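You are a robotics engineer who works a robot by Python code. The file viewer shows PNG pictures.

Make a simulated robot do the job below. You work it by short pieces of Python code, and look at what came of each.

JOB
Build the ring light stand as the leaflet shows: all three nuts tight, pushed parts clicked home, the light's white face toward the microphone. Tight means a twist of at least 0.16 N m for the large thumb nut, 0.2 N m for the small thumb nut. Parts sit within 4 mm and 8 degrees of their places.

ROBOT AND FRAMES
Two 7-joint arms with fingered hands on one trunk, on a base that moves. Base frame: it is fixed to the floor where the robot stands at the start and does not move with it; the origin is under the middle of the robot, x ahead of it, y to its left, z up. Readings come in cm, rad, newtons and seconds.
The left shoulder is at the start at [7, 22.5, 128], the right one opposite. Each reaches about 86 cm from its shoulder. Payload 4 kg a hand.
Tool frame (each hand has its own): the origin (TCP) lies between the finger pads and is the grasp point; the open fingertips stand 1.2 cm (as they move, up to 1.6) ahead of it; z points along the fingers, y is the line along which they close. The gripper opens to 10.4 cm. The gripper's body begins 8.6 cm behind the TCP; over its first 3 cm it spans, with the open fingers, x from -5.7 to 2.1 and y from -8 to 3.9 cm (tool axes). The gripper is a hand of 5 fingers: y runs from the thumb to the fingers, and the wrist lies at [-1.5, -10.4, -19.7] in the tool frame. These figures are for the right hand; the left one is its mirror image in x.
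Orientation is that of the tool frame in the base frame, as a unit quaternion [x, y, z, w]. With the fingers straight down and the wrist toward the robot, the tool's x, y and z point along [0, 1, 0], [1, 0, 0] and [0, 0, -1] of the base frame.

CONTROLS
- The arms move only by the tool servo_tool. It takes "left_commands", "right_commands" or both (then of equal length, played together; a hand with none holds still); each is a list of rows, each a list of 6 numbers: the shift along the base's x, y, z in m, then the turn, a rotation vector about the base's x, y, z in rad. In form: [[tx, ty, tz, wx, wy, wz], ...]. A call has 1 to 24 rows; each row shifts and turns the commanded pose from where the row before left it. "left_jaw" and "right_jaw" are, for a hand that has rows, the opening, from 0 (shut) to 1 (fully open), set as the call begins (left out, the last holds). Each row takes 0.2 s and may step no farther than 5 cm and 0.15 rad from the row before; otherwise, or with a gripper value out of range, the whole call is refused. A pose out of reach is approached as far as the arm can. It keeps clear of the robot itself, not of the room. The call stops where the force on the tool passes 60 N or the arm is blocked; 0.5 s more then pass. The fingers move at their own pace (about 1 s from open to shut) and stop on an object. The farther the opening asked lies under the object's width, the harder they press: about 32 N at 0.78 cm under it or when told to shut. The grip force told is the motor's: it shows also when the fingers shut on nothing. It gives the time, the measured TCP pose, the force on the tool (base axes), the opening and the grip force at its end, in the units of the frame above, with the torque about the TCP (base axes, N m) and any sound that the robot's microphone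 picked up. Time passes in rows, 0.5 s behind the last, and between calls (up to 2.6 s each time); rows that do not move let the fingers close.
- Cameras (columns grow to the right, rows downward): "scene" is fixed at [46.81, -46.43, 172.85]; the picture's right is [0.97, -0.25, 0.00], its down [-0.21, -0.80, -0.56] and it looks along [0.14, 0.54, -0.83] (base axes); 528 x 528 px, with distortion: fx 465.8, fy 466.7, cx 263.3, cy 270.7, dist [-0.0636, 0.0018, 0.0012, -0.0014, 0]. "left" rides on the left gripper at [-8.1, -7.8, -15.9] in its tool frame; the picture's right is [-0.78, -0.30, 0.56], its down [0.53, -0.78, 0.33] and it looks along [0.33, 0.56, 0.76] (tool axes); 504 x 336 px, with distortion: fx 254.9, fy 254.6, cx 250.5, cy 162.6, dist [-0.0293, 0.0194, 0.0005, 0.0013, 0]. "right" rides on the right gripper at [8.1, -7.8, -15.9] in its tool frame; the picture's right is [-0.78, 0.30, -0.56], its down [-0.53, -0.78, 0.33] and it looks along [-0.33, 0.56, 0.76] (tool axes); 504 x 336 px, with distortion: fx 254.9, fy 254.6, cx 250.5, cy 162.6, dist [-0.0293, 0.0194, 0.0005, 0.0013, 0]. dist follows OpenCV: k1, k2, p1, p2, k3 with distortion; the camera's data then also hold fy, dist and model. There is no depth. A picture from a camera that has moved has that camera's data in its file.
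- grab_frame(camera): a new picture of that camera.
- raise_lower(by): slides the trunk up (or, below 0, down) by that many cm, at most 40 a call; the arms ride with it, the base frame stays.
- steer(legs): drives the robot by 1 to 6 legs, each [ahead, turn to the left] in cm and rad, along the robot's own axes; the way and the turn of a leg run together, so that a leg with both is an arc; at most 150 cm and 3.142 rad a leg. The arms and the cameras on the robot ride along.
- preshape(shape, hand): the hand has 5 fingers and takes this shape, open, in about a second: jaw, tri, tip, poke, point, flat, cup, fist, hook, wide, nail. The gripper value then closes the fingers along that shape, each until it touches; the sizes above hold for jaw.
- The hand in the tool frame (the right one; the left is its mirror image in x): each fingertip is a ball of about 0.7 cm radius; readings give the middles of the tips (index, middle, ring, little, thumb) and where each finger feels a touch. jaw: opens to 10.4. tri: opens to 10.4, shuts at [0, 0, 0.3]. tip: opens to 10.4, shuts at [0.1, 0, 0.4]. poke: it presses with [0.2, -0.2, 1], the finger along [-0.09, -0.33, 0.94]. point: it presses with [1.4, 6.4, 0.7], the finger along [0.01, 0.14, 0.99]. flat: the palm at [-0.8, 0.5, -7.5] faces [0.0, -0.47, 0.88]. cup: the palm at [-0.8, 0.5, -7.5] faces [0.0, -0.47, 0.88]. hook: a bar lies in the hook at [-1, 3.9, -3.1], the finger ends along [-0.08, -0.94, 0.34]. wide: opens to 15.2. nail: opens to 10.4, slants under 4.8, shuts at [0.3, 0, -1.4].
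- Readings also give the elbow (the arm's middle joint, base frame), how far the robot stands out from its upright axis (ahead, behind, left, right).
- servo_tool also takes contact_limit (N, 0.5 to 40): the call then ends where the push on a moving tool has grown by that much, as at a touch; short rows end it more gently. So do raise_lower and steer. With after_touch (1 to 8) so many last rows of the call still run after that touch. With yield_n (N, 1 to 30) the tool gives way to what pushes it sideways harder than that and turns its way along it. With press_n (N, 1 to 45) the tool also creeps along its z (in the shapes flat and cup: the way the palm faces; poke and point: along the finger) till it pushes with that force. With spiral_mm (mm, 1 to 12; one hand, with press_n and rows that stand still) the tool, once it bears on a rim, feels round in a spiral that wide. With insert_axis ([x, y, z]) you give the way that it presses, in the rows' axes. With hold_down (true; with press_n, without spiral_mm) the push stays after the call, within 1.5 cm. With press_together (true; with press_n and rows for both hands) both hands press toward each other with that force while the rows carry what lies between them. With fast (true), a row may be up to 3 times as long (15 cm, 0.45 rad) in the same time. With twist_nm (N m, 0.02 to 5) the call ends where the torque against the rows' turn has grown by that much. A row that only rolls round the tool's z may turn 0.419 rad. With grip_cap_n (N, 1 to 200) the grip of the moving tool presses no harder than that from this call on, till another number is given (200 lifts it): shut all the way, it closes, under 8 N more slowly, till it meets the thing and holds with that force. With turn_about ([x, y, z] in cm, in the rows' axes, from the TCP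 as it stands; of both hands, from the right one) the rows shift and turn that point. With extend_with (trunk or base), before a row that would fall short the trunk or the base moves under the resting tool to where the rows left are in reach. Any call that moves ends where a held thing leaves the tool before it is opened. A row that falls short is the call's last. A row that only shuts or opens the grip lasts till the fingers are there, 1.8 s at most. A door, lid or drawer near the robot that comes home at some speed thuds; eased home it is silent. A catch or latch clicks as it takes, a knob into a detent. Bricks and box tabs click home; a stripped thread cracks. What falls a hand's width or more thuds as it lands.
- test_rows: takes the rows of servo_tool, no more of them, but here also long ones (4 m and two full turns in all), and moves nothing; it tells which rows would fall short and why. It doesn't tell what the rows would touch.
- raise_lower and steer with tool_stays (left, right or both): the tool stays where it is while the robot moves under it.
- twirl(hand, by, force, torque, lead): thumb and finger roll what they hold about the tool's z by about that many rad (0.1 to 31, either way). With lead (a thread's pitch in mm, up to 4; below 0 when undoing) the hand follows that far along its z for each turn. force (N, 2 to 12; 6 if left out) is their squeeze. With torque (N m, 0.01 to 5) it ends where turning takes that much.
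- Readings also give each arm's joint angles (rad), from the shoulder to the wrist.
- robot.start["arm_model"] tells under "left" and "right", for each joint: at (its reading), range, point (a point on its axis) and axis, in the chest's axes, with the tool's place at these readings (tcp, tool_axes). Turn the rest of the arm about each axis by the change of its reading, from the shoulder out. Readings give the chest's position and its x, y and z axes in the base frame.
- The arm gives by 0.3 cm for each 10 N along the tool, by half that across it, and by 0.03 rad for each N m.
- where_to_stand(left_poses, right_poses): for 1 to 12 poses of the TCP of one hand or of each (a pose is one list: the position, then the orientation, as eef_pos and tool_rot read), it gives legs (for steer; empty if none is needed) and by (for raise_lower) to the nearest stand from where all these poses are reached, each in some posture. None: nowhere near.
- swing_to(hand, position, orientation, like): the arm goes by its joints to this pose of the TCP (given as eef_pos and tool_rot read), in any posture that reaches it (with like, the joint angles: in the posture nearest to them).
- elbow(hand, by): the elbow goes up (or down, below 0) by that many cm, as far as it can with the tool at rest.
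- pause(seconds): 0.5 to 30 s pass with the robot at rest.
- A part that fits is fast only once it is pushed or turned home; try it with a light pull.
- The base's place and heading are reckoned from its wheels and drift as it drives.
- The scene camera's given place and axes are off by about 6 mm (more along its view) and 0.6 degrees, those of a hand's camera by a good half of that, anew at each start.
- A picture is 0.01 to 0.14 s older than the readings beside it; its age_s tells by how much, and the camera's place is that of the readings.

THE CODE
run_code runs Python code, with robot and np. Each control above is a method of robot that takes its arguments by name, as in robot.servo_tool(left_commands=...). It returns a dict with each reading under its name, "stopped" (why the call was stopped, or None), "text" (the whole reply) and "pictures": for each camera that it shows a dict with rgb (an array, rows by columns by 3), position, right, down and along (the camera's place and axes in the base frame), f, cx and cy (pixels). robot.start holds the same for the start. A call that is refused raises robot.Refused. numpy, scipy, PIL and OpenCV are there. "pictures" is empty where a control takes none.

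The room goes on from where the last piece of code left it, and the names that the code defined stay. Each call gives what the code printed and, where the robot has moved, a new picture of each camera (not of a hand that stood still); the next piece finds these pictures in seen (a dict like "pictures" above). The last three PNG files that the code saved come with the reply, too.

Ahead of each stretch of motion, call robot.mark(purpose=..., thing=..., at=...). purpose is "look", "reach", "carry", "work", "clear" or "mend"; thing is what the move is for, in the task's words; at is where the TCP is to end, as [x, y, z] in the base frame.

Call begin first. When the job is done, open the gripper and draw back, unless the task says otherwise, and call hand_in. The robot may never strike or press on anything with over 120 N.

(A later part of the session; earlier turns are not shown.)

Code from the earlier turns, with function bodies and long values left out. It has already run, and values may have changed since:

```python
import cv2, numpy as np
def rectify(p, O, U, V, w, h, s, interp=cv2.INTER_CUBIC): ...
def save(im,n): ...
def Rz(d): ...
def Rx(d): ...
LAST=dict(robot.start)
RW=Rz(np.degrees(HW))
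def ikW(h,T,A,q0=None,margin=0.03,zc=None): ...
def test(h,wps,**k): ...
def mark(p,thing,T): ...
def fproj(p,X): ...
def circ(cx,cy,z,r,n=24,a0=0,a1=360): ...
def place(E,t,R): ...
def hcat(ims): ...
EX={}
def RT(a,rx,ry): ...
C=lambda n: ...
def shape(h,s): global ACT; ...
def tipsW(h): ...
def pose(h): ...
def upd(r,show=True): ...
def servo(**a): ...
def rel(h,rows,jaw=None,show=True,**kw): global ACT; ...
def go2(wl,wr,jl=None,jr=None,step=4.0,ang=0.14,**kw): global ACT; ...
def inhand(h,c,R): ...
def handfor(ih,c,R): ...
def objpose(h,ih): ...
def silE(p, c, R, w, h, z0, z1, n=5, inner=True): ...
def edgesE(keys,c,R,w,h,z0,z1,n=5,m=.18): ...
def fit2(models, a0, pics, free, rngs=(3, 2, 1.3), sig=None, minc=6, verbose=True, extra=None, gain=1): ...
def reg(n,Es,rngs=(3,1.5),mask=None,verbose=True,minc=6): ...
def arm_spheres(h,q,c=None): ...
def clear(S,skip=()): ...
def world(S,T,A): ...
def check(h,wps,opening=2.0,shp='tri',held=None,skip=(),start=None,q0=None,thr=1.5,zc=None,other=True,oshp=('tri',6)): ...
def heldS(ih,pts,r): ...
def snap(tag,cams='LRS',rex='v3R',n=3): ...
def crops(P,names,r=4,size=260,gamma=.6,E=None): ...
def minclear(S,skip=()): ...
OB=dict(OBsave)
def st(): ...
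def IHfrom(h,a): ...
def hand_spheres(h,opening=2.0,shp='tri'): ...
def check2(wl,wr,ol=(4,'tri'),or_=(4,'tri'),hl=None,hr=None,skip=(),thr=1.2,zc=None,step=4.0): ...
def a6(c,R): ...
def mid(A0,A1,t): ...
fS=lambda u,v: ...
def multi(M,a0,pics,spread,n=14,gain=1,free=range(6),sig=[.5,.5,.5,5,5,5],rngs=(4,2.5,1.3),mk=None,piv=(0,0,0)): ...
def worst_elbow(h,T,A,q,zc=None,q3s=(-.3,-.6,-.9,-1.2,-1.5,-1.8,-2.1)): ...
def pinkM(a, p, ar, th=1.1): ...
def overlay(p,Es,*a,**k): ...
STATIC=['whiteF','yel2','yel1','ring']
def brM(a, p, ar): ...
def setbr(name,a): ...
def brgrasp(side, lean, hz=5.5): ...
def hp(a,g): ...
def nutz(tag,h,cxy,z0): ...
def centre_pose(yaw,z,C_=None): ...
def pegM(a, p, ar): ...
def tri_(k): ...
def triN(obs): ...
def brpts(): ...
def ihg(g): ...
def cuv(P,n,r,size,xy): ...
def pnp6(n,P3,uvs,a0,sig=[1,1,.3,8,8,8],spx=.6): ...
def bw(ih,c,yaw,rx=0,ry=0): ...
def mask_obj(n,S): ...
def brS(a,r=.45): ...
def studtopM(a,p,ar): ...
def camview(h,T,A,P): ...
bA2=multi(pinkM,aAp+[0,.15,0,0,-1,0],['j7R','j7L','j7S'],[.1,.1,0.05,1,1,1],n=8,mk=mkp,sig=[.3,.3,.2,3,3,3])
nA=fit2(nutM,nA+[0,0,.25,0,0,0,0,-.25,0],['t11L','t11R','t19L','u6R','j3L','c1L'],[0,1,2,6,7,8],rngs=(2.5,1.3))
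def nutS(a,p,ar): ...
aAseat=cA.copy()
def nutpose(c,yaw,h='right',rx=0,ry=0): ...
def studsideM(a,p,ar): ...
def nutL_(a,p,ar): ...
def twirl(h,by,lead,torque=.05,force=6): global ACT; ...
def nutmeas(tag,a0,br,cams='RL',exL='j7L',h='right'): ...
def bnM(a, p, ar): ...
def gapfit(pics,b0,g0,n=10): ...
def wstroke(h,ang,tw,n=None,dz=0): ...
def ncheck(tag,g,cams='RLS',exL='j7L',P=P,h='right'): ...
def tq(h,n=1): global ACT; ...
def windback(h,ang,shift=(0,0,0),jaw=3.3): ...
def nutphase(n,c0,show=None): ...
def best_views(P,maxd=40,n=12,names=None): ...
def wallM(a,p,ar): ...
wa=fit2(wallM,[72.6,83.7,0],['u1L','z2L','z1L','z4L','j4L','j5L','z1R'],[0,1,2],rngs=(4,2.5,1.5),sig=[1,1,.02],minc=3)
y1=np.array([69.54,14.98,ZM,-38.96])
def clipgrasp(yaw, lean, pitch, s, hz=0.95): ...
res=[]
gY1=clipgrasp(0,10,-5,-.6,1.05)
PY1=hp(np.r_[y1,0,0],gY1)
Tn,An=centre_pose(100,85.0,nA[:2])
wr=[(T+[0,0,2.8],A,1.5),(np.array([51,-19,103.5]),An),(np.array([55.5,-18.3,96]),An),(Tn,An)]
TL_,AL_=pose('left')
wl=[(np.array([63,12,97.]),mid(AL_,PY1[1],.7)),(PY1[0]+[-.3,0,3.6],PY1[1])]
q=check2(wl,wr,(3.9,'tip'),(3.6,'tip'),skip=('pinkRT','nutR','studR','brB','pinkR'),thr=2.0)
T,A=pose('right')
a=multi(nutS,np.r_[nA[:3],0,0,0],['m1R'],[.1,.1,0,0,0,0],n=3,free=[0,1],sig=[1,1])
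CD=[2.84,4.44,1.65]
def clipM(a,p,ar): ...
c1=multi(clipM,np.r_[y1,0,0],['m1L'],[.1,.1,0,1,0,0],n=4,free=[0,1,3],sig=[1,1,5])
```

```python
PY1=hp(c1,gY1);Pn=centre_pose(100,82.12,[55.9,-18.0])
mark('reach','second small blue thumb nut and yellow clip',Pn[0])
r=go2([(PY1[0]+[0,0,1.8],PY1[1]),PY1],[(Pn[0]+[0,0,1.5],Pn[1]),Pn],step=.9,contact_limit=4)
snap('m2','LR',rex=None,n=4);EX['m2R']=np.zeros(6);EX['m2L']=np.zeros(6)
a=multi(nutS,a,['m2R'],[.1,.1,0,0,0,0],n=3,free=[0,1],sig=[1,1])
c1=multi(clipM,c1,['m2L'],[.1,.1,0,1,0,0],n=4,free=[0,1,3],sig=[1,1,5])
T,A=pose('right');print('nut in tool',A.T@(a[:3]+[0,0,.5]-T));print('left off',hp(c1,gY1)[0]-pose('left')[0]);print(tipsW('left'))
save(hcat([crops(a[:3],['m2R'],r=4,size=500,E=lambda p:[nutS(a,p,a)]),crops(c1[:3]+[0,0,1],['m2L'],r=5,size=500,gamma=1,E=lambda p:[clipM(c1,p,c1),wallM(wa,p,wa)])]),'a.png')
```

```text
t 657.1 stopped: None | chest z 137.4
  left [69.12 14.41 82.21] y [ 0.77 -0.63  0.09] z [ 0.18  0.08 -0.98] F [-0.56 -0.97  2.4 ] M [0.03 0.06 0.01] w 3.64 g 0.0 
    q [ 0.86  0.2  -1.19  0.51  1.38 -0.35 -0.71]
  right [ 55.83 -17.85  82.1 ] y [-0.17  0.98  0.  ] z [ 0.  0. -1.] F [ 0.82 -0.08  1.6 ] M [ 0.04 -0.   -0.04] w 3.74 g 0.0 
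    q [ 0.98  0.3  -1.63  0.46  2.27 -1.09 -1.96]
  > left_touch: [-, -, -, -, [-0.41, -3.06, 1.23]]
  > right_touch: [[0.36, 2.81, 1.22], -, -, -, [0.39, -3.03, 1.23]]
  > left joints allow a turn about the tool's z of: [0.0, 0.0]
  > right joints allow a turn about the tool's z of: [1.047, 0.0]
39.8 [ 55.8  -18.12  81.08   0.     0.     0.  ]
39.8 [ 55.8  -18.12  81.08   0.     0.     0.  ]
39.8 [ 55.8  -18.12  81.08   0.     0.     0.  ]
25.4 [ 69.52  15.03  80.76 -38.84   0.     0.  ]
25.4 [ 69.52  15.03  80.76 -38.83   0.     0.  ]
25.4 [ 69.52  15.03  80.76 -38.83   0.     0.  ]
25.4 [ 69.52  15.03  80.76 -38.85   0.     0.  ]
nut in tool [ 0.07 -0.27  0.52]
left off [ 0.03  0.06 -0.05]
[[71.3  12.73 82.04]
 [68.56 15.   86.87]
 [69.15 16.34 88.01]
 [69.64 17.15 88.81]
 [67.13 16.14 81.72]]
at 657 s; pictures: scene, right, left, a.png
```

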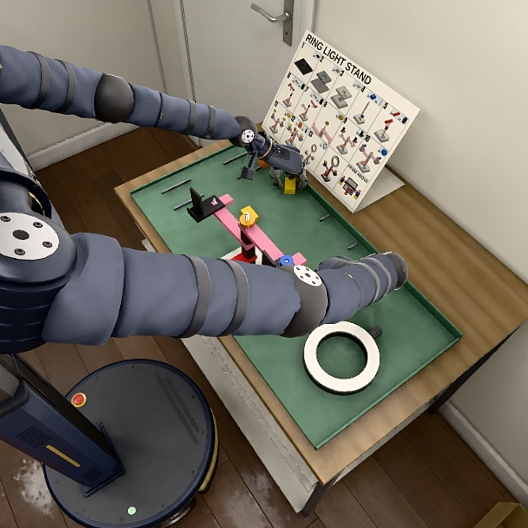

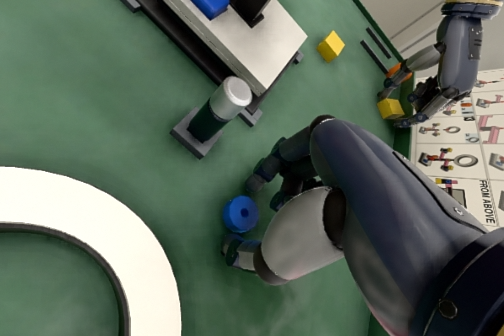

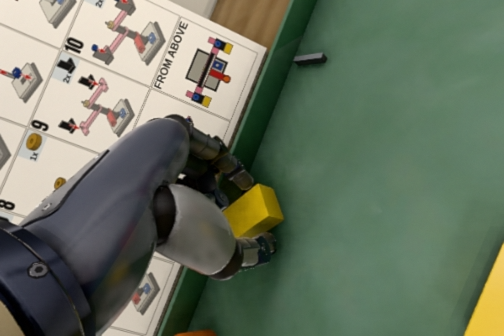

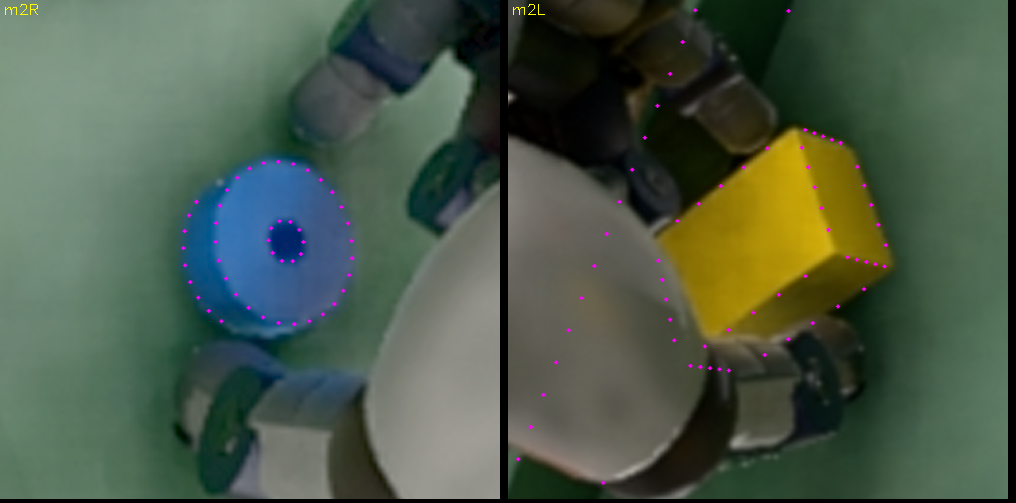

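```python
ACT={'left','right'}
up=lambda v:[float(x) for x in RW@np.array(v)/100]+[0.,0.,0.]
r=servo(left_commands=[up([0,0,.13])]+[[0.]*6]*5,right_commands=[up([0,-.12,.13])]+[[0.]*6]*5,left_jaw=0.0,right_jaw=0.0,grip_cap_n=9);upd(r)
snap('m3','LR',rex=None,n=4);EX['m3R']=np.zeros(6);EX['m3L']=np.zeros(6)
a=multi(nutS,a,['m3R'],[.1,.1,0.05,0,2,2],n=4,free=[0,1,2,4,5],sig=[1,1,.1,5,5])
c1=multi(clipM,c1,['m3L'],[.1,.1,0.05,1,1,1],n=6,sig=[1,1,.1,5,5,5])
T,A=pose('right');print('nut in tool',A.T@(a[:3]+[0,0,.5]-T))
save(hcat([crops(a[:3],['m3R'],r=4,size=500,E=lambda p:[nutS(a,p,a)]),crops(c1[:3]+[0,0,1],['m3L'],r=5,size=500,gamma=1,E=lambda p:[clipM(c1,p,c1)])]),'a.png')
```

```text
t 658.8 stopped: None | chest z 137.4
  left [69.14 14.38 82.32] y [ 0.77 -0.63  0.09] z [ 0.18  0.08 -0.98] F [-0.09  0.03 -0.2 ] M [0.02 0.05 0.  ] w 2.39 g 8.6 
    q [ 0.86  0.21 -1.19  0.52  1.36 -0.35 -0.69]
  right [ 55.81 -17.99  82.18] y [-0.18  0.98  0.  ] z [ 0.  0. -1.] F [ 0.68 -0.78  1.4 ] M [0.   0.   0.03] w 2.15 g 8.9 
    q [ 0.98  0.3  -1.63  0.45  2.27 -1.1  -1.97]
  > left_mean force: [0.08, 0.02, 0.02]
  > left_touch: [[-0.03, 1.41, 0.37], -, -, -, [0.01, -1.54, 0.28]]
  > right_mean force: [-0.51, 0.62, 1.66]
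  > right_touch: [[0.16, 1.34, 0.58], -, -, -, [-0.15, -1.16, 0.26]]
  > left joints allow a turn about the tool's z of: [0.0, 0.0]
  > right joints allow a turn about the tool's z of: [1.047, 0.0]
38.2 [ 55.77 -17.94  81.2    0.     0.46  -1.75]
38.2 [ 55.77 -17.93  81.2    0.     0.59  -1.69]
38.1 [ 55.78 -17.93  81.19   0.     0.44  -1.87]
38.0 [ 55.78 -17.92  81.17   0.     0.49  -1.95]
23.3 [ 69.61  14.96  80.82 -38.85  -0.82   1.03]
23.3 [ 69.62  14.96  80.82 -38.88  -0.81   1.01]
23.3 [ 69.63  14.96  80.81 -38.89  -0.84   1.03]
23.2 [ 69.63  14.96  80.8  -38.91  -0.87   0.98]
nut in tool [0.03 0.05 0.48]
at 659 s; pictures: scene, right, left, a.png
```

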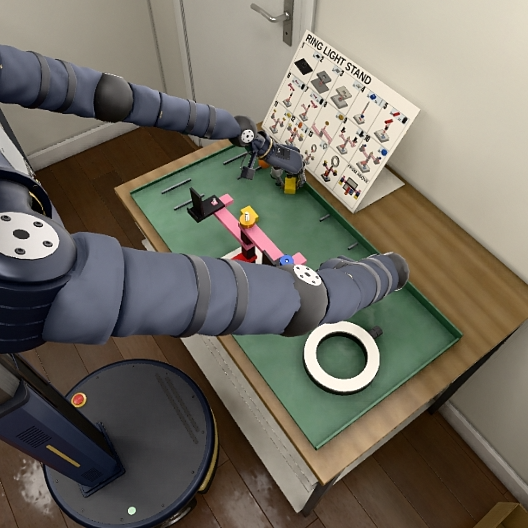

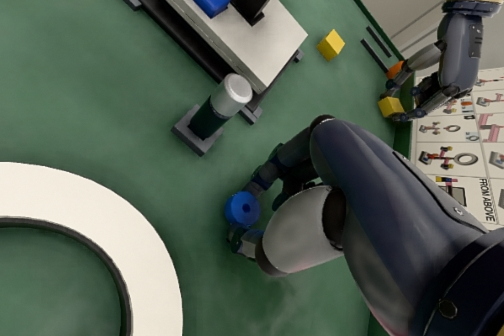

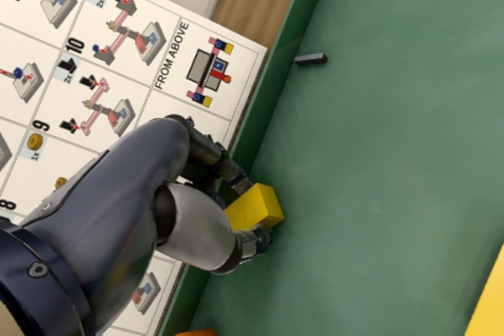

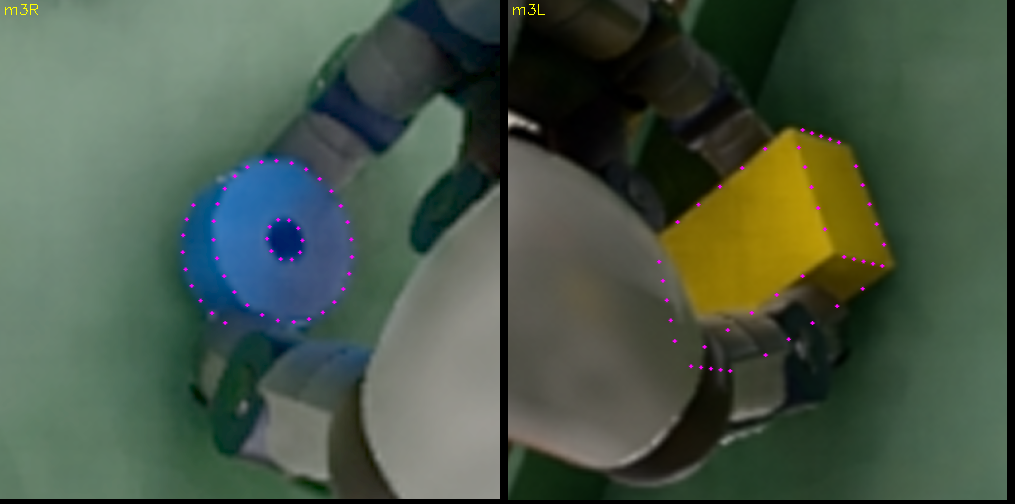

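```python
ihN=inhand('right',a[:3],np.eye(3));ihY1=IHfrom('left',c1);OB.pop('nutA',None);OB.pop('yel1',None);STATIC[:]=[k for k in STATIC if k!='yel1']
def clippts():return [[x,y,z] for x in(-1.1,1.1) for y in(-1.9,0,1.9) for z in(.35,1.3)]
hY1=heldS(ihY1,clippts(),.4);hN=heldS(ihN,[[x,y,.4] for x in(-.7,.7) for y in(-.7,.7)],.6)
PN=nutpose([44.25,10.07,96.95],102,rx=-1)
res=[]
q0=np.array(LAST['left_joint angles'])
for x in(42,46,50):
 for y in(24,27,30):
  for z in(95,98,101):
   for tilt in(45,55,65):
    for yc in(-40,-20,0):
     R=Rx(-tilt)@Rz(yc);T,A=handfor(ihY1,[x,y,z],R)
     pr,uvr,dr=camview('right',*PN,[x,y,z]);ang=np.degrees(np.arcsin(-R[:,2]@(pr-[x,y,z])/dr))
     pl_,uvl,dl=camview('left',T,A,[44.25,10.07,96]);el=np.degrees(np.arcsin((pl_[2]-96)/dl));az=np.degrees(np.arctan2(pl_[0]-44.25,pl_[1]-10))
     if ang>24 and 20<uvr[0]<480 and 25<uvr[1]<95 and 30<uvl[0]<470 and 25<uvl[1]<310 and(uvl[0]>285 or uvl[1]<100):
        res.append((x,y,z,tilt,yc,round(ang),uvr.tolist(),uvl.tolist(),dl,round(el),round(az)))
print(len(res))
for r_ in sorted(res,key=lambda r:r[8]+.3*r[9])[:14]:
    T,A=handfor(ihY1,r_[:3],Rx(-r_[3])@Rz(r_[4]));q,e=ikW('left',T,A,np.array([.7,.6,-1.3,1.8,.5,-1.2,.8]));print(r_,q.round(2),round(e,2))
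```

```text
42
(42, 30, 95, 65, -40, 32, [295.0, 84.0], [367.0, 166.0], 37.0, 12, -28) [ 0.35  1.17 -1.29  1.3   0.47  1.1   1.1 ] 0.0
(42, 27, 98, 65, -40, 33, [304.0, 81.0], [352.0, 192.0], 35.3, 18, -30) [ 0.36  1.24 -1.28  1.49  0.52  0.97  1.05] 0.0
(42, 24, 101, 65, -40, 35, [315.0, 78.0], [336.0, 220.0], 34.0, 24, -33) [ 0.37  1.29 -1.27  1.66  0.57  0.85  1.  ] 0.0
(42, 30, 95, 65, -20, 32, [295.0, 84.0], [394.0, 170.0], 35.6, 20, -26) [ 0.38  1.29 -1.34  1.52  0.59  0.77  1.26] 0.0
(46, 27, 101, 65, -40, 37, [348.0, 94.0], [380.0, 225.0], 34.6, 24, -24) [ 0.48  1.24 -1.28  1.49  0.48  0.91  1.17] 0.0
(42, 24, 101, 55, -40, 25, [315.0, 78.0], [341.0, 200.0], 33.5, 29, -35) [ 0.44  1.37 -1.31  1.79  0.56  0.66  0.92] 0.0
(42, 27, 98, 65, -20, 33, [304.0, 81.0], [368.0, 193.0], 34.4, 27, -29) [ 0.4   1.35 -1.32  1.69  0.66  0.66  1.19] 0.0
(46, 27, 101, 55, -40, 27, [348.0, 94.0], [386.0, 200.0], 34.1, 28, -25) [ 0.55  1.32 -1.33  1.62  0.43  0.72  1.12] 0.0
(42, 30, 95, 65, 0, 32, [295.0, 84.0], [421.0, 184.0], 34.4, 28, -22) [ 0.51  1.38 -1.43  1.68  0.64  0.44  1.49] 0.0
(42, 30, 98, 65, -40, 36, [312.0, 70.0], [365.0, 187.0], 37.8, 17, -28) [ 0.38  1.25 -1.3   1.41  0.5   1.05  1.1 ] 0.0
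(42, 27, 101, 65, -40, 38, [324.0, 65.0], [350.0, 214.0], 36.3, 23, -30) [ 0.4   1.32 -1.3   1.59  0.55  0.94  1.05] 0.0
(42, 30, 98, 55, -40, 26, [312.0, 70.0], [368.0, 162.0], 36.9, 21, -29) [ 0.44  1.34 -1.35  1.56  0.48  0.86  1.02] 0.0
(42, 24, 101, 65, -20, 35, [315.0, 78.0], [342.0, 216.0], 33.6, 33, -32) [ 0.41  1.39 -1.3   1.84  0.75  0.55  1.1 ] 0.0
(42, 27, 98, 65, 0, 33, [304.0, 81.0], [384.0, 200.0], 33.6, 34, -24) [ 0.51  1.42 -1.39  1.84  0.75  0.33  1.39] 0.0
at 659 s; pictures: none, as the robot has not moved
```

```python
TL_,AL_=pose('left');PO=handfor(ihY1,[42,28,96.5],Rx(-62)@Rz(-38))
wl=[(TL_+[-.6,0,3.5],AL_,1.5),(np.array([62,19,93.]),mid(AL_,PO[1],.3)),(np.array([51,26,97.]),mid(AL_,PO[1],.7)),PO]
T,A=pose('right')
wr=[(T+[0,0,3],A,1.5),(np.array([55.5,-16,99]),A),(np.array([52,-3,105.]),PN[1]),(np.array([46,8.5,102.]),PN[1]),(PN[0]+[0,0,1.3],PN[1]),(PN[0],PN[1],1.0)]
q=check2(wl,wr,(2.9,'tip'),(2.5,'tip'),hY1,hN,skip=('mat',),thr=2.5)
test('left',wl);test('right',wr)
print(worst_elbow('right',*PN,q['right'],q3s=(-1.2,-1.5,-1.8,-2.1)))
for q3 in(-1.5,-1.8,-2.1):
    q0=q['right'].copy();q0[2]=q3;qq,e=ikW('right',*PN,q0);print(qq.round(2),minclear(arm_spheres('right',qq),('mat',)))
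```

```text
n 17 between (np.float64(12.0), 14)
  left err 0.00 q [-0.29  0.81 -0.07  1.48  2.59 -0.94 -1.37] elbow [  3.  46. 115.]
  right err 0.00 q [ 1.37  0.18 -1.92  1.44  1.86 -0.64 -0.74] elbow [ 39. -27. 130.]
     ('left', 'backwall') (0.6, 0, [2.6, 1.1, 0.8])
     ('right', 'pinkL') (2.3, 16, [-0.8, 0.6, 0.6])
     ('right', 'pinkLT') (2.3, 16, [-0.8, 0.6, 0.6])
     ('right', 'studL') (0.5, 16, [-0.8, 0.6, 0.6])
     ('right', 'brA') (1.8, 16, [-0.8, 0.6, 0.6])
every row is in reach
left fingertips at the last pose, as now bent (base frame): [[47.8, 41.3, 98.6], [43.6, 45.9, 100.0], [43.6, 47.5, 99.3], [43.7, 48.7, 98.9], [44.7, 41.1, 96.4]]
every row is in reach
right fingertips at the last pose, as now bent (base frame): [[54.3, 26.0, 97.5], [56.1, 24.9, 103.1], [57.7, 25.4, 103.9], [58.6, 26.0, 104.5], [56.1, 23.1, 97.6]]
([(-1.2, 14.91), (-1.5, 15.53), (-1.8, 15.65), (-2.1, 15.65)], array([ 1.48,  0.13, -2.08,  1.44,  2.07, -0.52, -0.83]))
[ 1.26  0.21 -1.76  1.44  1.7  -0.76 -0.7 ] (11.0, 'stud')
[ 1.35  0.19 -1.88  1.44  1.82 -0.67 -0.73] (11.0, 'stud')
[ 1.4   0.17 -1.97  1.44  1.92 -0.6  -0.76] (11.0, 'stud')
at 659 s; pictures: scene
```

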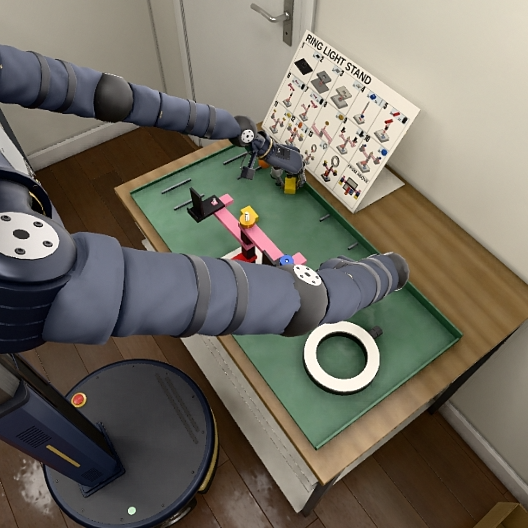

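```python
mark('carry','second small blue thumb nut',PN[0])
r=go2(wl,wr,step=3.5)
snap('m4','LRS',rex=None,n=4);EX['m4R']=np.zeros(6);EX['m4L']=np.zeros(6)
pc=a6(*objpose('left',ihY1));pn=np.r_[objpose('right',ihN)[0],0,0,0];print(pc,pn)
save(crops(pc[:3],['m4R','m4L'],r=4,size=600,gamma=.8),'a.png')
```

```text
t 663.2 stopped: None | chest z 137.42
  left [41.49 28.97 97.68] y [ 0.78 -0.21  0.59] z [ 0.19 -0.82 -0.54] F [ 0.59  0.74 -0.5 ] M [-0.02 -0.    0.02] w 2.38 g 8.6 
    q [-0.3   0.74  0.    1.48  2.49 -0.98 -1.32]
  right [44.28 10.07 97.94] y [-0.21  0.98 -0.02] z [ 0.   -0.02 -1.  ] F [-0.23 -0.34  0.3 ] M [-0.02  0.04  0.04] w 2.08 g 9.0 
    q [ 1.4   0.16 -1.97  1.44  1.91 -0.6  -0.75]
  > left_touch: [[0.04, 1.38, 0.36], -, -, -, [-0.05, -1.4, 0.27]]
  > right_touch: [[0.09, 1.28, 0.37], -, -, -, [-0.09, -1.14, 0.29]]
  > left joints allow a turn about the tool's z of: [2.094, -1.047]
  > right joints allow a turn about the tool's z of: [0.175, -1.396]
[ 41.98  27.94  96.45 -37.96 -61.96  -0.02] [44.23 10.1  96.96  0.    0.    0.  ]
at 663 s; pictures: scene, right, left, a.png
```

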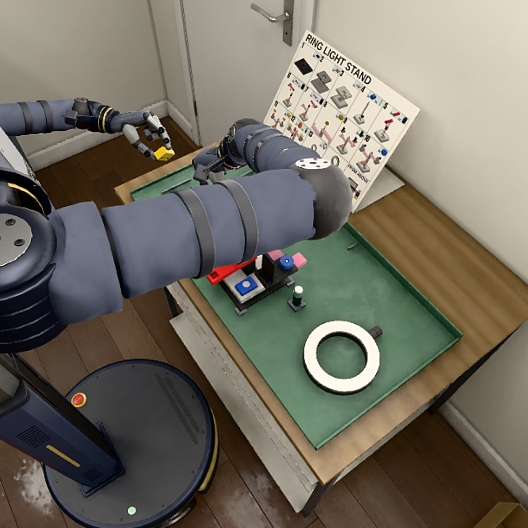

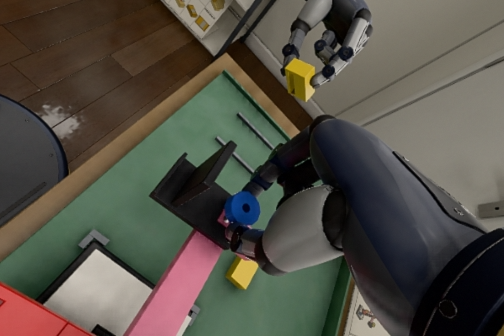

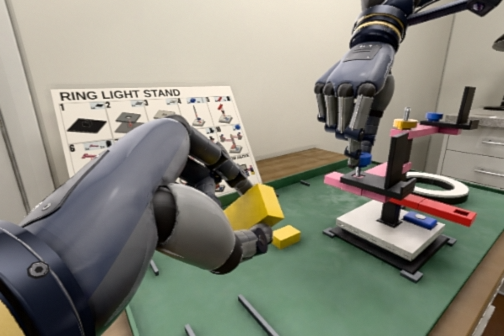

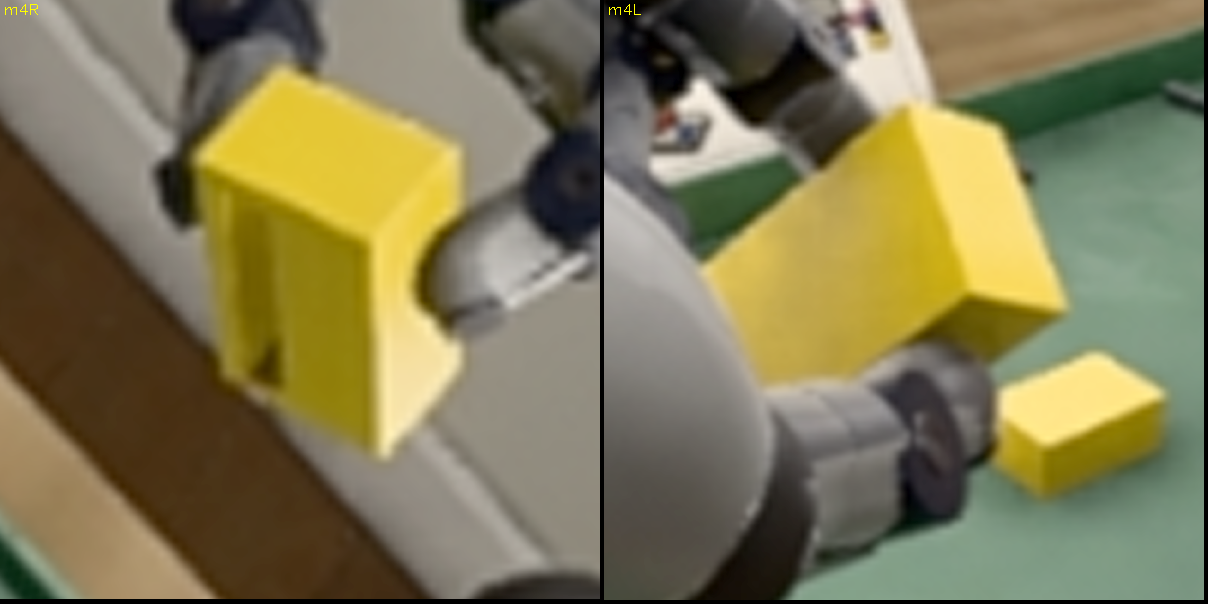

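```python
occ=np.vstack([brS(aAseat,.6),[[*pn[:3]+[0,0,.5],1.5]],[[*pc[:3],3.2]]])
reg('m4R',st()+[pinkM(bA2,C('m4R'),bA2)],rngs=(3,1.5,1.2),mask=mask_obj('m4R',occ))
reg('m4L',st(),rngs=(3,1.5,1.2),mask=mask_obj('m4L',occ))
cc=multi(clipM,pc,['m4R','m4L'],[.1,.1,.1,1,1,1],n=6)
save(rectify(C('m4R'),cc[:3]+RT(*cc[3:6])@[-2,3,0],RT(*cc[3:6])@[1,0,0],RT(*cc[3:6])@[0,-1,0],4,6,100),'c.png')
mkn={n:mask_obj(n,np.array([[*pn[:3]+[0,0,.5],1.45]])) for n in('m4R','m4L')}
cA=multi(brM,aAseat,['m4R','m4L'],[.1,.1,0.1,1,1,1],n=8,gain=.6,mk=mkn)
a=multi(nutL_,pn,['m4R','m4L'],[.1,.1,0.1,0,2,2],n=8,free=[0,1,2,4,5],sig=[1,1,1,8,8])
s0=np.r_[cA[:3]+RT(*cA[3:6])@[0,0,.53],cA[3]-90,cA[4:6]]
save(crops(a[:3]-[0,0,.8],['m4R','m4L'],r=3.4,size=680,E=lambda p:[nutL_(a,p,a),studsideM(s0,p,s0),brM(cA,p,cA)]),'a.png')
save(overlay(C('m4L'),st()+[pinkM(bA2,C('m4L'),bA2)],3.5,box=(260,70,504,290)),'b.png')
```

```text
reg m4R [-0.22  0.11 -0.05  0.12 -0.01  0.03] 36 0.17
reg m4L [-0.08  0.06 -0.06  0.17  0.05 -0.08] 96 0.14
48.8 [ 41.72  27.97  96.35 -36.6  -62.98   0.97]
48.7 [ 41.73  27.97  96.35 -36.57 -62.95   0.91]
48.7 [ 41.73  27.97  96.35 -36.55 -62.99   0.86]
47.7 [ 41.73  27.97  96.35 -36.55 -63.     0.89]
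91.8 [44.12  9.86 94.48 94.88 -1.95 -0.18]
91.8 [44.12  9.86 94.48 94.86 -1.89 -0.16]
91.8 [44.12  9.86 94.48 94.87 -1.89 -0.16]
90.9 [44.12  9.86 94.48 94.87 -1.94 -0.18]
71.0 [43.93 10.22 97.03  0.   -1.71 -0.78]
71.0 [43.93 10.22 97.03  0.   -1.75 -0.85]
70.9 [43.93 10.22 97.03  0.   -1.81 -0.82]
70.8 [43.93 10.22 97.03  0.   -1.87 -0.83]
at 663 s; pictures: c.png, a.png, b.png
```

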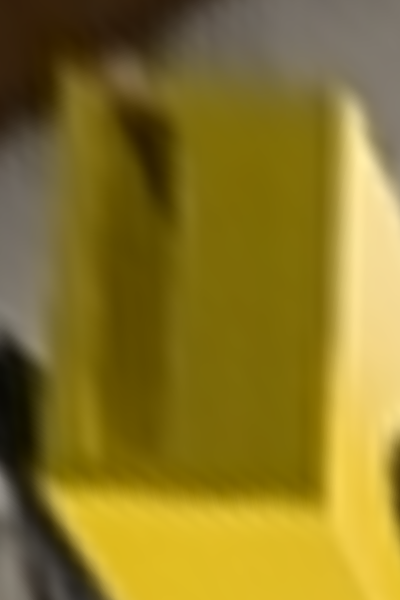

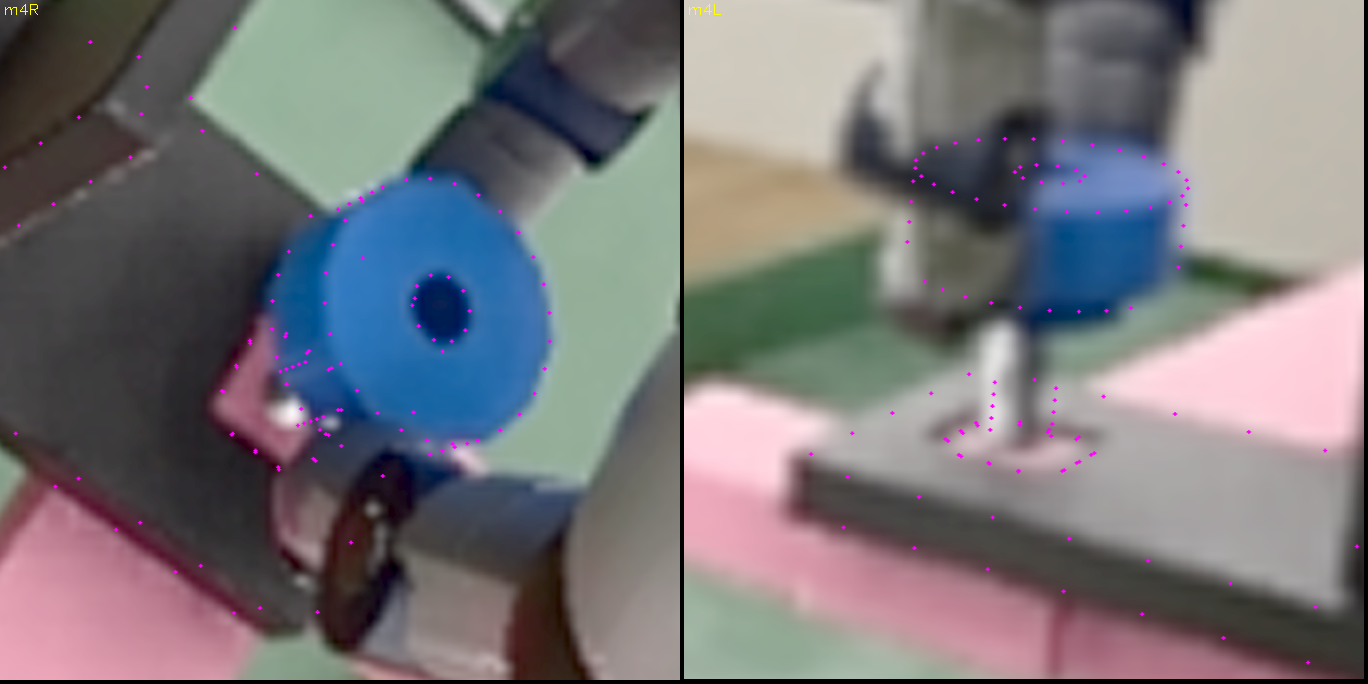

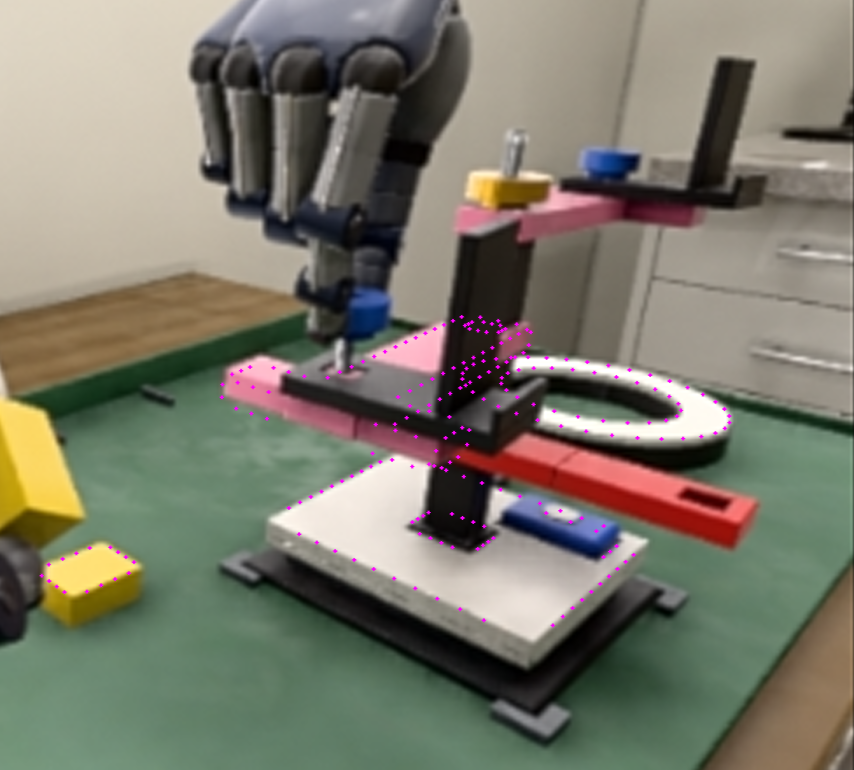

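```python
for it in range(2):
    for n in('m4L','m4R'):reg(n,[brM(cA,C(n),cA)]*3+st(),rngs=(2.5,1.5,1.2),mask=mkn[n],minc=3)
    cA=multi(brM,cA,['m4R','m4L'],[.05,.05,0.05,.5,.5,.5],n=3,gain=.6,mk=mkn)
s0=np.r_[cA[:3]+RT(*cA[3:6])@[0,0,.5],cA[3]-90,cA[4:6]]
sA=fit2(studsideM,s0,['m4L','m4R'],[0,1],rngs=(2,1.3),extra={'m4R':mkn['m4R']})
mf={'m4L':mask_obj('m4L',np.array([[*tipsW('right')[0]+[-.2,.1,dz],.75] for dz in(0,.6,1.2)]))*0}
p=C('m4L');u0=fproj(p,np.array([a[:3]]))[0][0];mf['m4L'][:,:int(u0)-1]=1
a=multi(nutL_,a,['m4R','m4L'],[.05,.05,0.05,0,1,1],n=6,free=[0,1,2,4,5],sig=[1,1,1,8,8],mk=mf)
top_=sA[:3]+RT(*sA[3:6])@[0,0,1.35];hub=a[:3]+RT(0,*a[4:6])@[0,0,-.32];print('stud top',top_,'hub',hub,'offset',top_-hub)
save(crops(a[:3]-[0,0,.8],['m4R','m4L'],r=2.6,size=680,E=lambda p:[nutL_(a,p,a),studsideM(sA,p,sA),brM(cA,p,cA),place(circ(0,0,0,.29,10),top_,np.eye(3))]),'a.png')
```

```text
reg m4L [-0.1   0.01 -0.09  0.15  0.06 -0.03] 338 0.32
reg m4R [-0.24  0.21 -0.13 -0.05 -0.16 -0.02] 203 0.18
91.8 [44.13  9.88 94.47 94.82 -1.49 -0.25]
91.8 [44.13  9.88 94.46 94.83 -1.48 -0.25]
91.7 [44.13  9.88 94.47 94.81 -1.42 -0.26]
reg m4L [-0.12 -0.   -0.12  0.14  0.03 -0.02] 338 0.38
reg m4R [-0.25  0.22 -0.16 -0.04 -0.2  -0.06] 203 0.23
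92.3 [44.14  9.89 94.45 94.81 -1.37 -0.29]
89.7 [44.14  9.88 94.45 94.77 -1.36 -0.29]
89.5 [44.14  9.89 94.45 94.75 -1.24 -0.29]
fit [44.15  9.99 94.95  4.81 -1.37 -0.29] n [20, 6] med [0.2, 0.05]
66.3 [43.92 10.22 97.    0.   -1.85 -0.44]
66.3 [43.92 10.22 97.    0.   -1.85 -0.46]
66.3 [43.92 10.22 97.    0.   -1.85 -0.47]
66.3 [43.92 10.22 97.    0.   -1.84 -0.41]
stud top [44.14 10.03 96.3 ] hub [43.92 10.21 96.68] offset [ 0.22 -0.19 -0.38]
at 663 s; pictures: a.png
```

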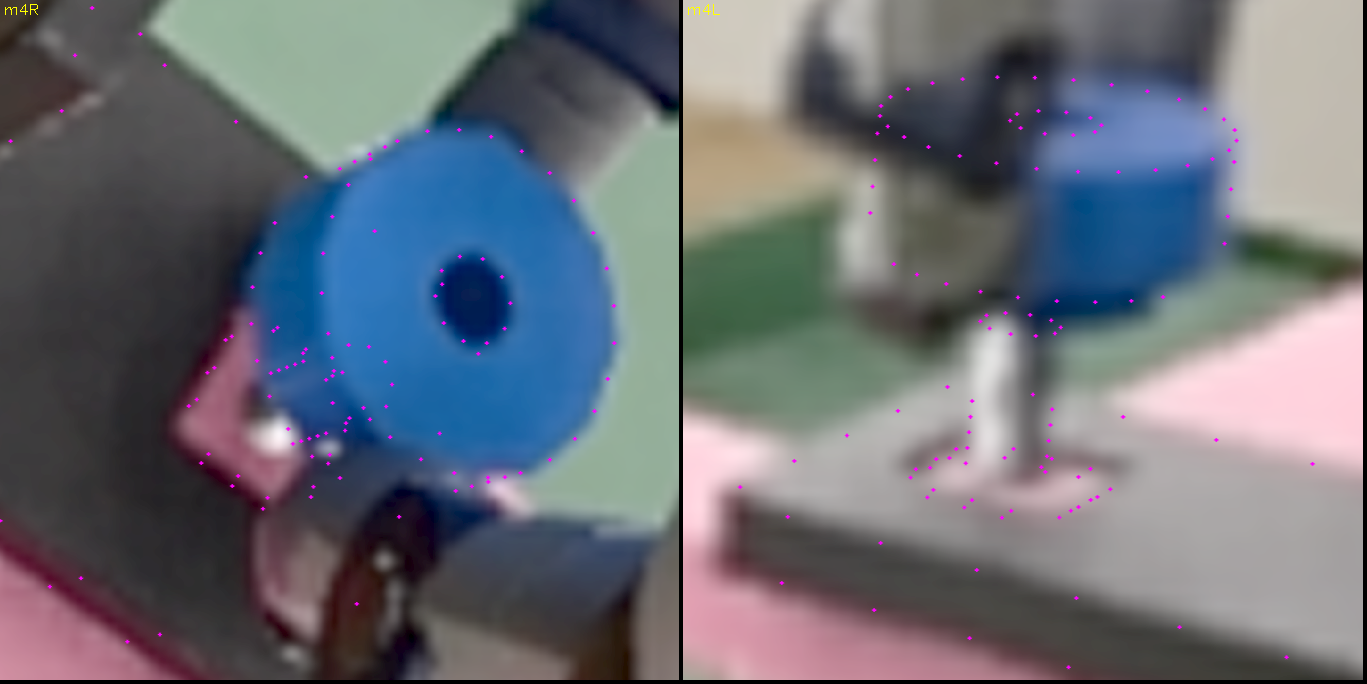

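```python
aAseat=cA.copy()
mark('carry','second small blue thumb nut',pose('right')[0]+[.25,-.17,-1.4])
z0=pose('right')[0].copy()
r=rel('right',[[.125,-.085,0],[.125,-.085,0],[0,0,0]]+[[0,0,-.15]]*10,contact_limit=2.5)
snap('m5','LR',rex=None,n=4);EX['m5L']=EX['m4L'];EX['m5R']=EX['m4R'].copy()
print(pose('right')[0]-z0)
PL=np.array([44.15,10,95.9])
save(crops(PL,['m5R','m5L'],r=3.2,size=680,gamma=.6),'a.png')
```

```text
t 666.3 stopped: None | chest z 137.42
  right [44.56  9.92 96.42] y [-0.21  0.98 -0.02] z [ 0.   -0.02 -1.  ] F [ 0.2   0.56 -0.4 ] M [0. 0. 0.] w 2.16 g 8.9 
    q [ 1.36  0.16 -1.96  1.4   1.91 -0.61 -0.79]
  > left_touch: [[0.01, 1.51, 0.47], -, -, -, [0.0, -1.42, 0.32]]
  > right_touch: [[0.06, 1.31, 0.34], -, -, -, [0.01, -1.16, 0.34]]
  > right joints allow a turn about the tool's z of: [0.175, -1.396]
[ 0.28 -0.15 -1.52]
at 666 s; pictures: scene, right, a.png
```

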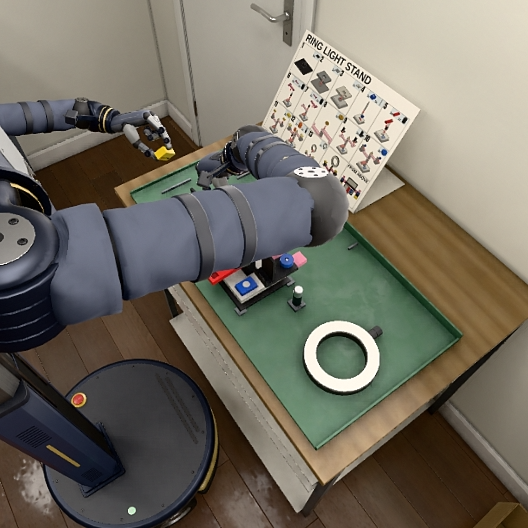

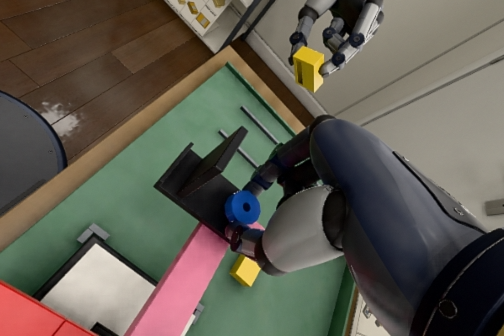

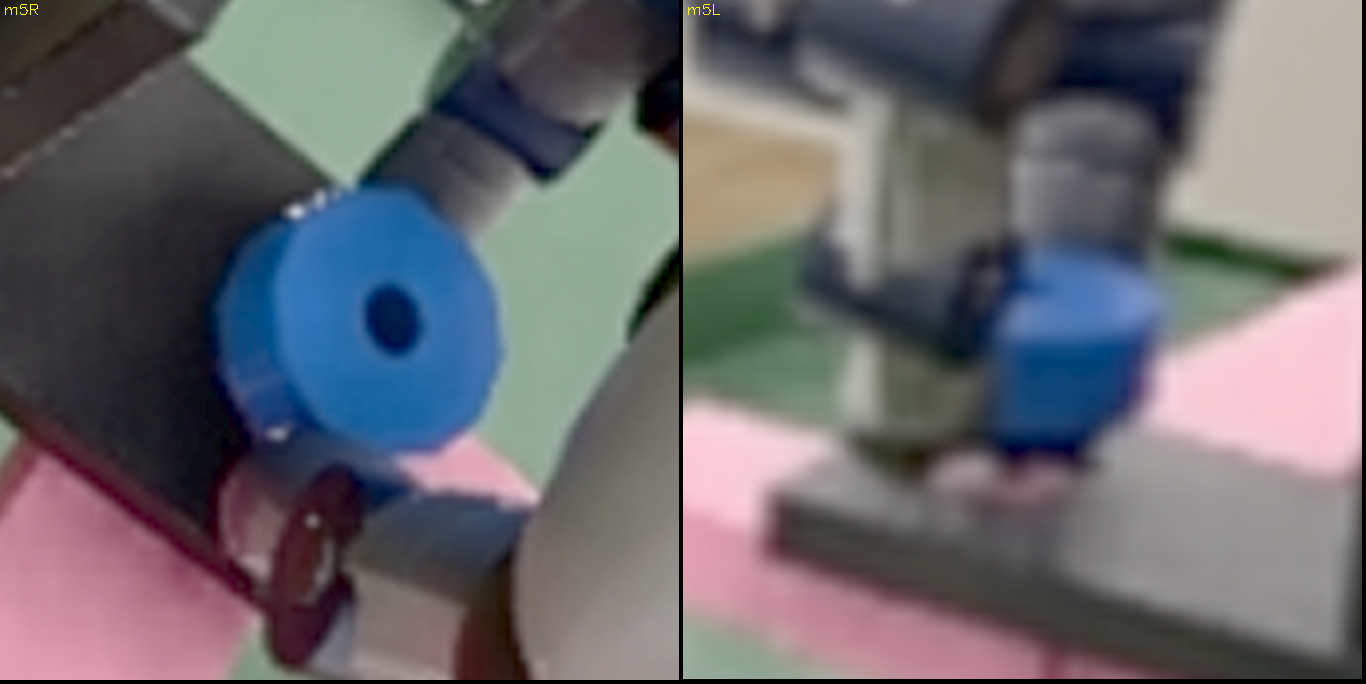

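```python
r=rel('right',[[0,0,-.1]]*4,contact_limit=2.0)
snap('m6','LR',rex=None,n=4);EX['m6L']=EX['m4L'];EX['m6R']=EX['m4R'].copy()
gL=gapfit(['m6R'],np.r_[aAseat[:2],94.2,aAseat[3:6]],.35,n=6)
b_=multi(brM,aAseat-[0,0,.2,0,0,0],['m6L'],[0,0,.1,0,0,0],n=4,gain=.6,free=[2],sig=[1])
save(crops(PL,['m4L','m5L','m6L'],r=3.2,size=460,gamma=.6),'a.png')
```

```text
t 667.8 stopped: stopped in row 4 (right hand): the force on the tool changed by as much as was asked; the commanded pose now lies on the row's line, as far along as the tool got | chest z 137.42
  right [44.38 10.07 96.15] y [-0.21  0.98 -0.02] z [ 0.   -0.02 -1.  ] F [0.13 0.06 1.4 ] M [-0.02 -0.02 -0.04] w 2.16 g 8.6 
    q [ 1.36  0.16 -1.96  1.4   1.9  -0.6  -0.79]
  > left_touch: [[0.0, 1.45, 0.38], -, -, -, [-0.01, -1.41, 0.26]]
  > right_touch: [[0.16, 1.42, 0.38], -, -, -, [-0.08, -1.09, 0.24]]
  > right joints allow a turn about the tool's z of: [0.175, -1.396]
  > stopped in row 4 (right hand): the force on the tool changed by as much as was asked; the commanded pose now lies on the row's line, as far along as the tool got
['m6R'] 85.2 [44.   10.08 93.98 95.16 -3.05  0.15  0.56]
['m6R'] 84.5 [44.   10.08 94.   95.14 -2.99  0.12  0.54]
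['m6R'] 79.8 [44.   10.02 94.1  94.92 -2.94  0.06  0.51]
32.6 [44.14  9.89 93.81 94.81 -1.37 -0.29]
28.8 [44.14  9.89 93.85 94.81 -1.37 -0.29]
25.5 [44.14  9.89 93.97 94.81 -1.37 -0.29]
25.5 [44.14  9.89 93.97 94.81 -1.37 -0.29]
at 668 s; pictures: scene, a.png
```

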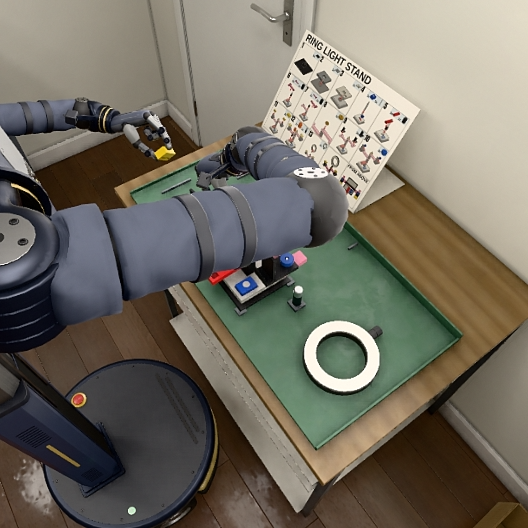

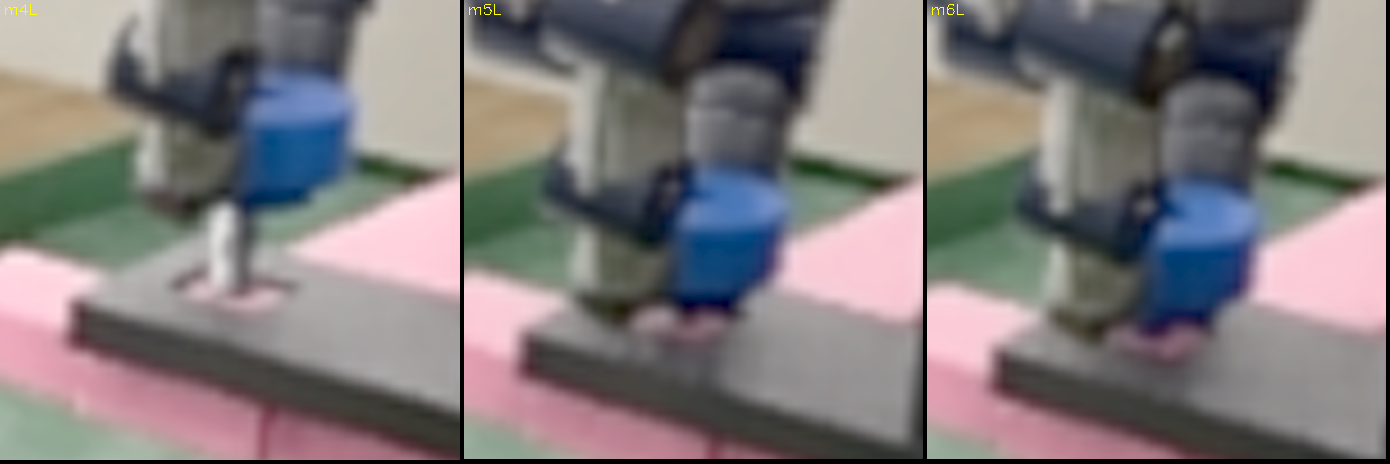

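```python
mark('work','second small blue thumb nut',pose('right')[0]+[0,0,.1])
r=rel('right',[[0.03,0,.15]]*3)
r=twirl('right',12.6,0.9,torque=.09)
gL=ncheck('m7',np.r_[aAseat,.3],cams='RL',exL='m4L',P=PL)
```

```text
t 668.6 stopped: None | chest z 137.42
  right [44.51 10.02 96.61] y [-0.21  0.98 -0.02] z [ 0.   -0.02 -1.  ] F [-0.44  0.26 -0.1 ] M [-0.01  0.04  0.  ] w 2.16 g 9.2 
    q [ 1.36  0.16 -1.96  1.4   1.9  -0.61 -0.79]
  > left_touch: [[0.08, 1.42, 0.35], -, -, -, [0.0, -1.48, 0.29]]
  > right_touch: [[0.12, 1.3, 0.35], -, -, -, [-0.02, -1.14, 0.16]]
  > right joints allow a turn about the tool's z of: [0.175, -1.396]
t 729.8 stopped: None | chest z 137.5
  right [44.54  9.74 96.49] y [-0.37  0.93 -0.01] z [ 0.   -0.01 -1.  ] F [-0.09  0.03  0.3 ] M [ 0.03 -0.01 -0.01] w 4.28 g 0.1 
    q [ 1.01  0.17 -1.42  1.32  1.54 -1.07 -0.98]
  > left_mean force: [-0.12, 0.09, -0.23]
  > left_touch: [[0.02, 1.41, 0.4], -, -, -, [0.0, -1.35, 0.35]]
  > right_mean force: [0.24, -0.7, -0.04]
  > fingers rolled: 12.043
  > strokes: 17
moved [ 0.03 -0.28 -0.12] dt 61.2 12.043 17
['m7R'] 74.7 [44.47  9.81 94.59 91.03 -0.76 -0.2   0.51]
['m7R'] 66.6 [44.46  9.75 94.57 91.99 -1.28 -0.55  0.59]
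['m7R'] 51.4 [44.58  9.77 94.84 92.59  0.16 -4.36  0.38]
  if depth 0.2 [-0.05  0.2   0.2 ]  if depth 0.4 [-0.15  0.3   0.4 ]  if depth 0.6 [-0.25  0.4   0.6 ]
nut in tool [0.04 0.11 0.02] T [44.54  9.74 96.49]
at 730 s; pictures: scene, right, a.png
```

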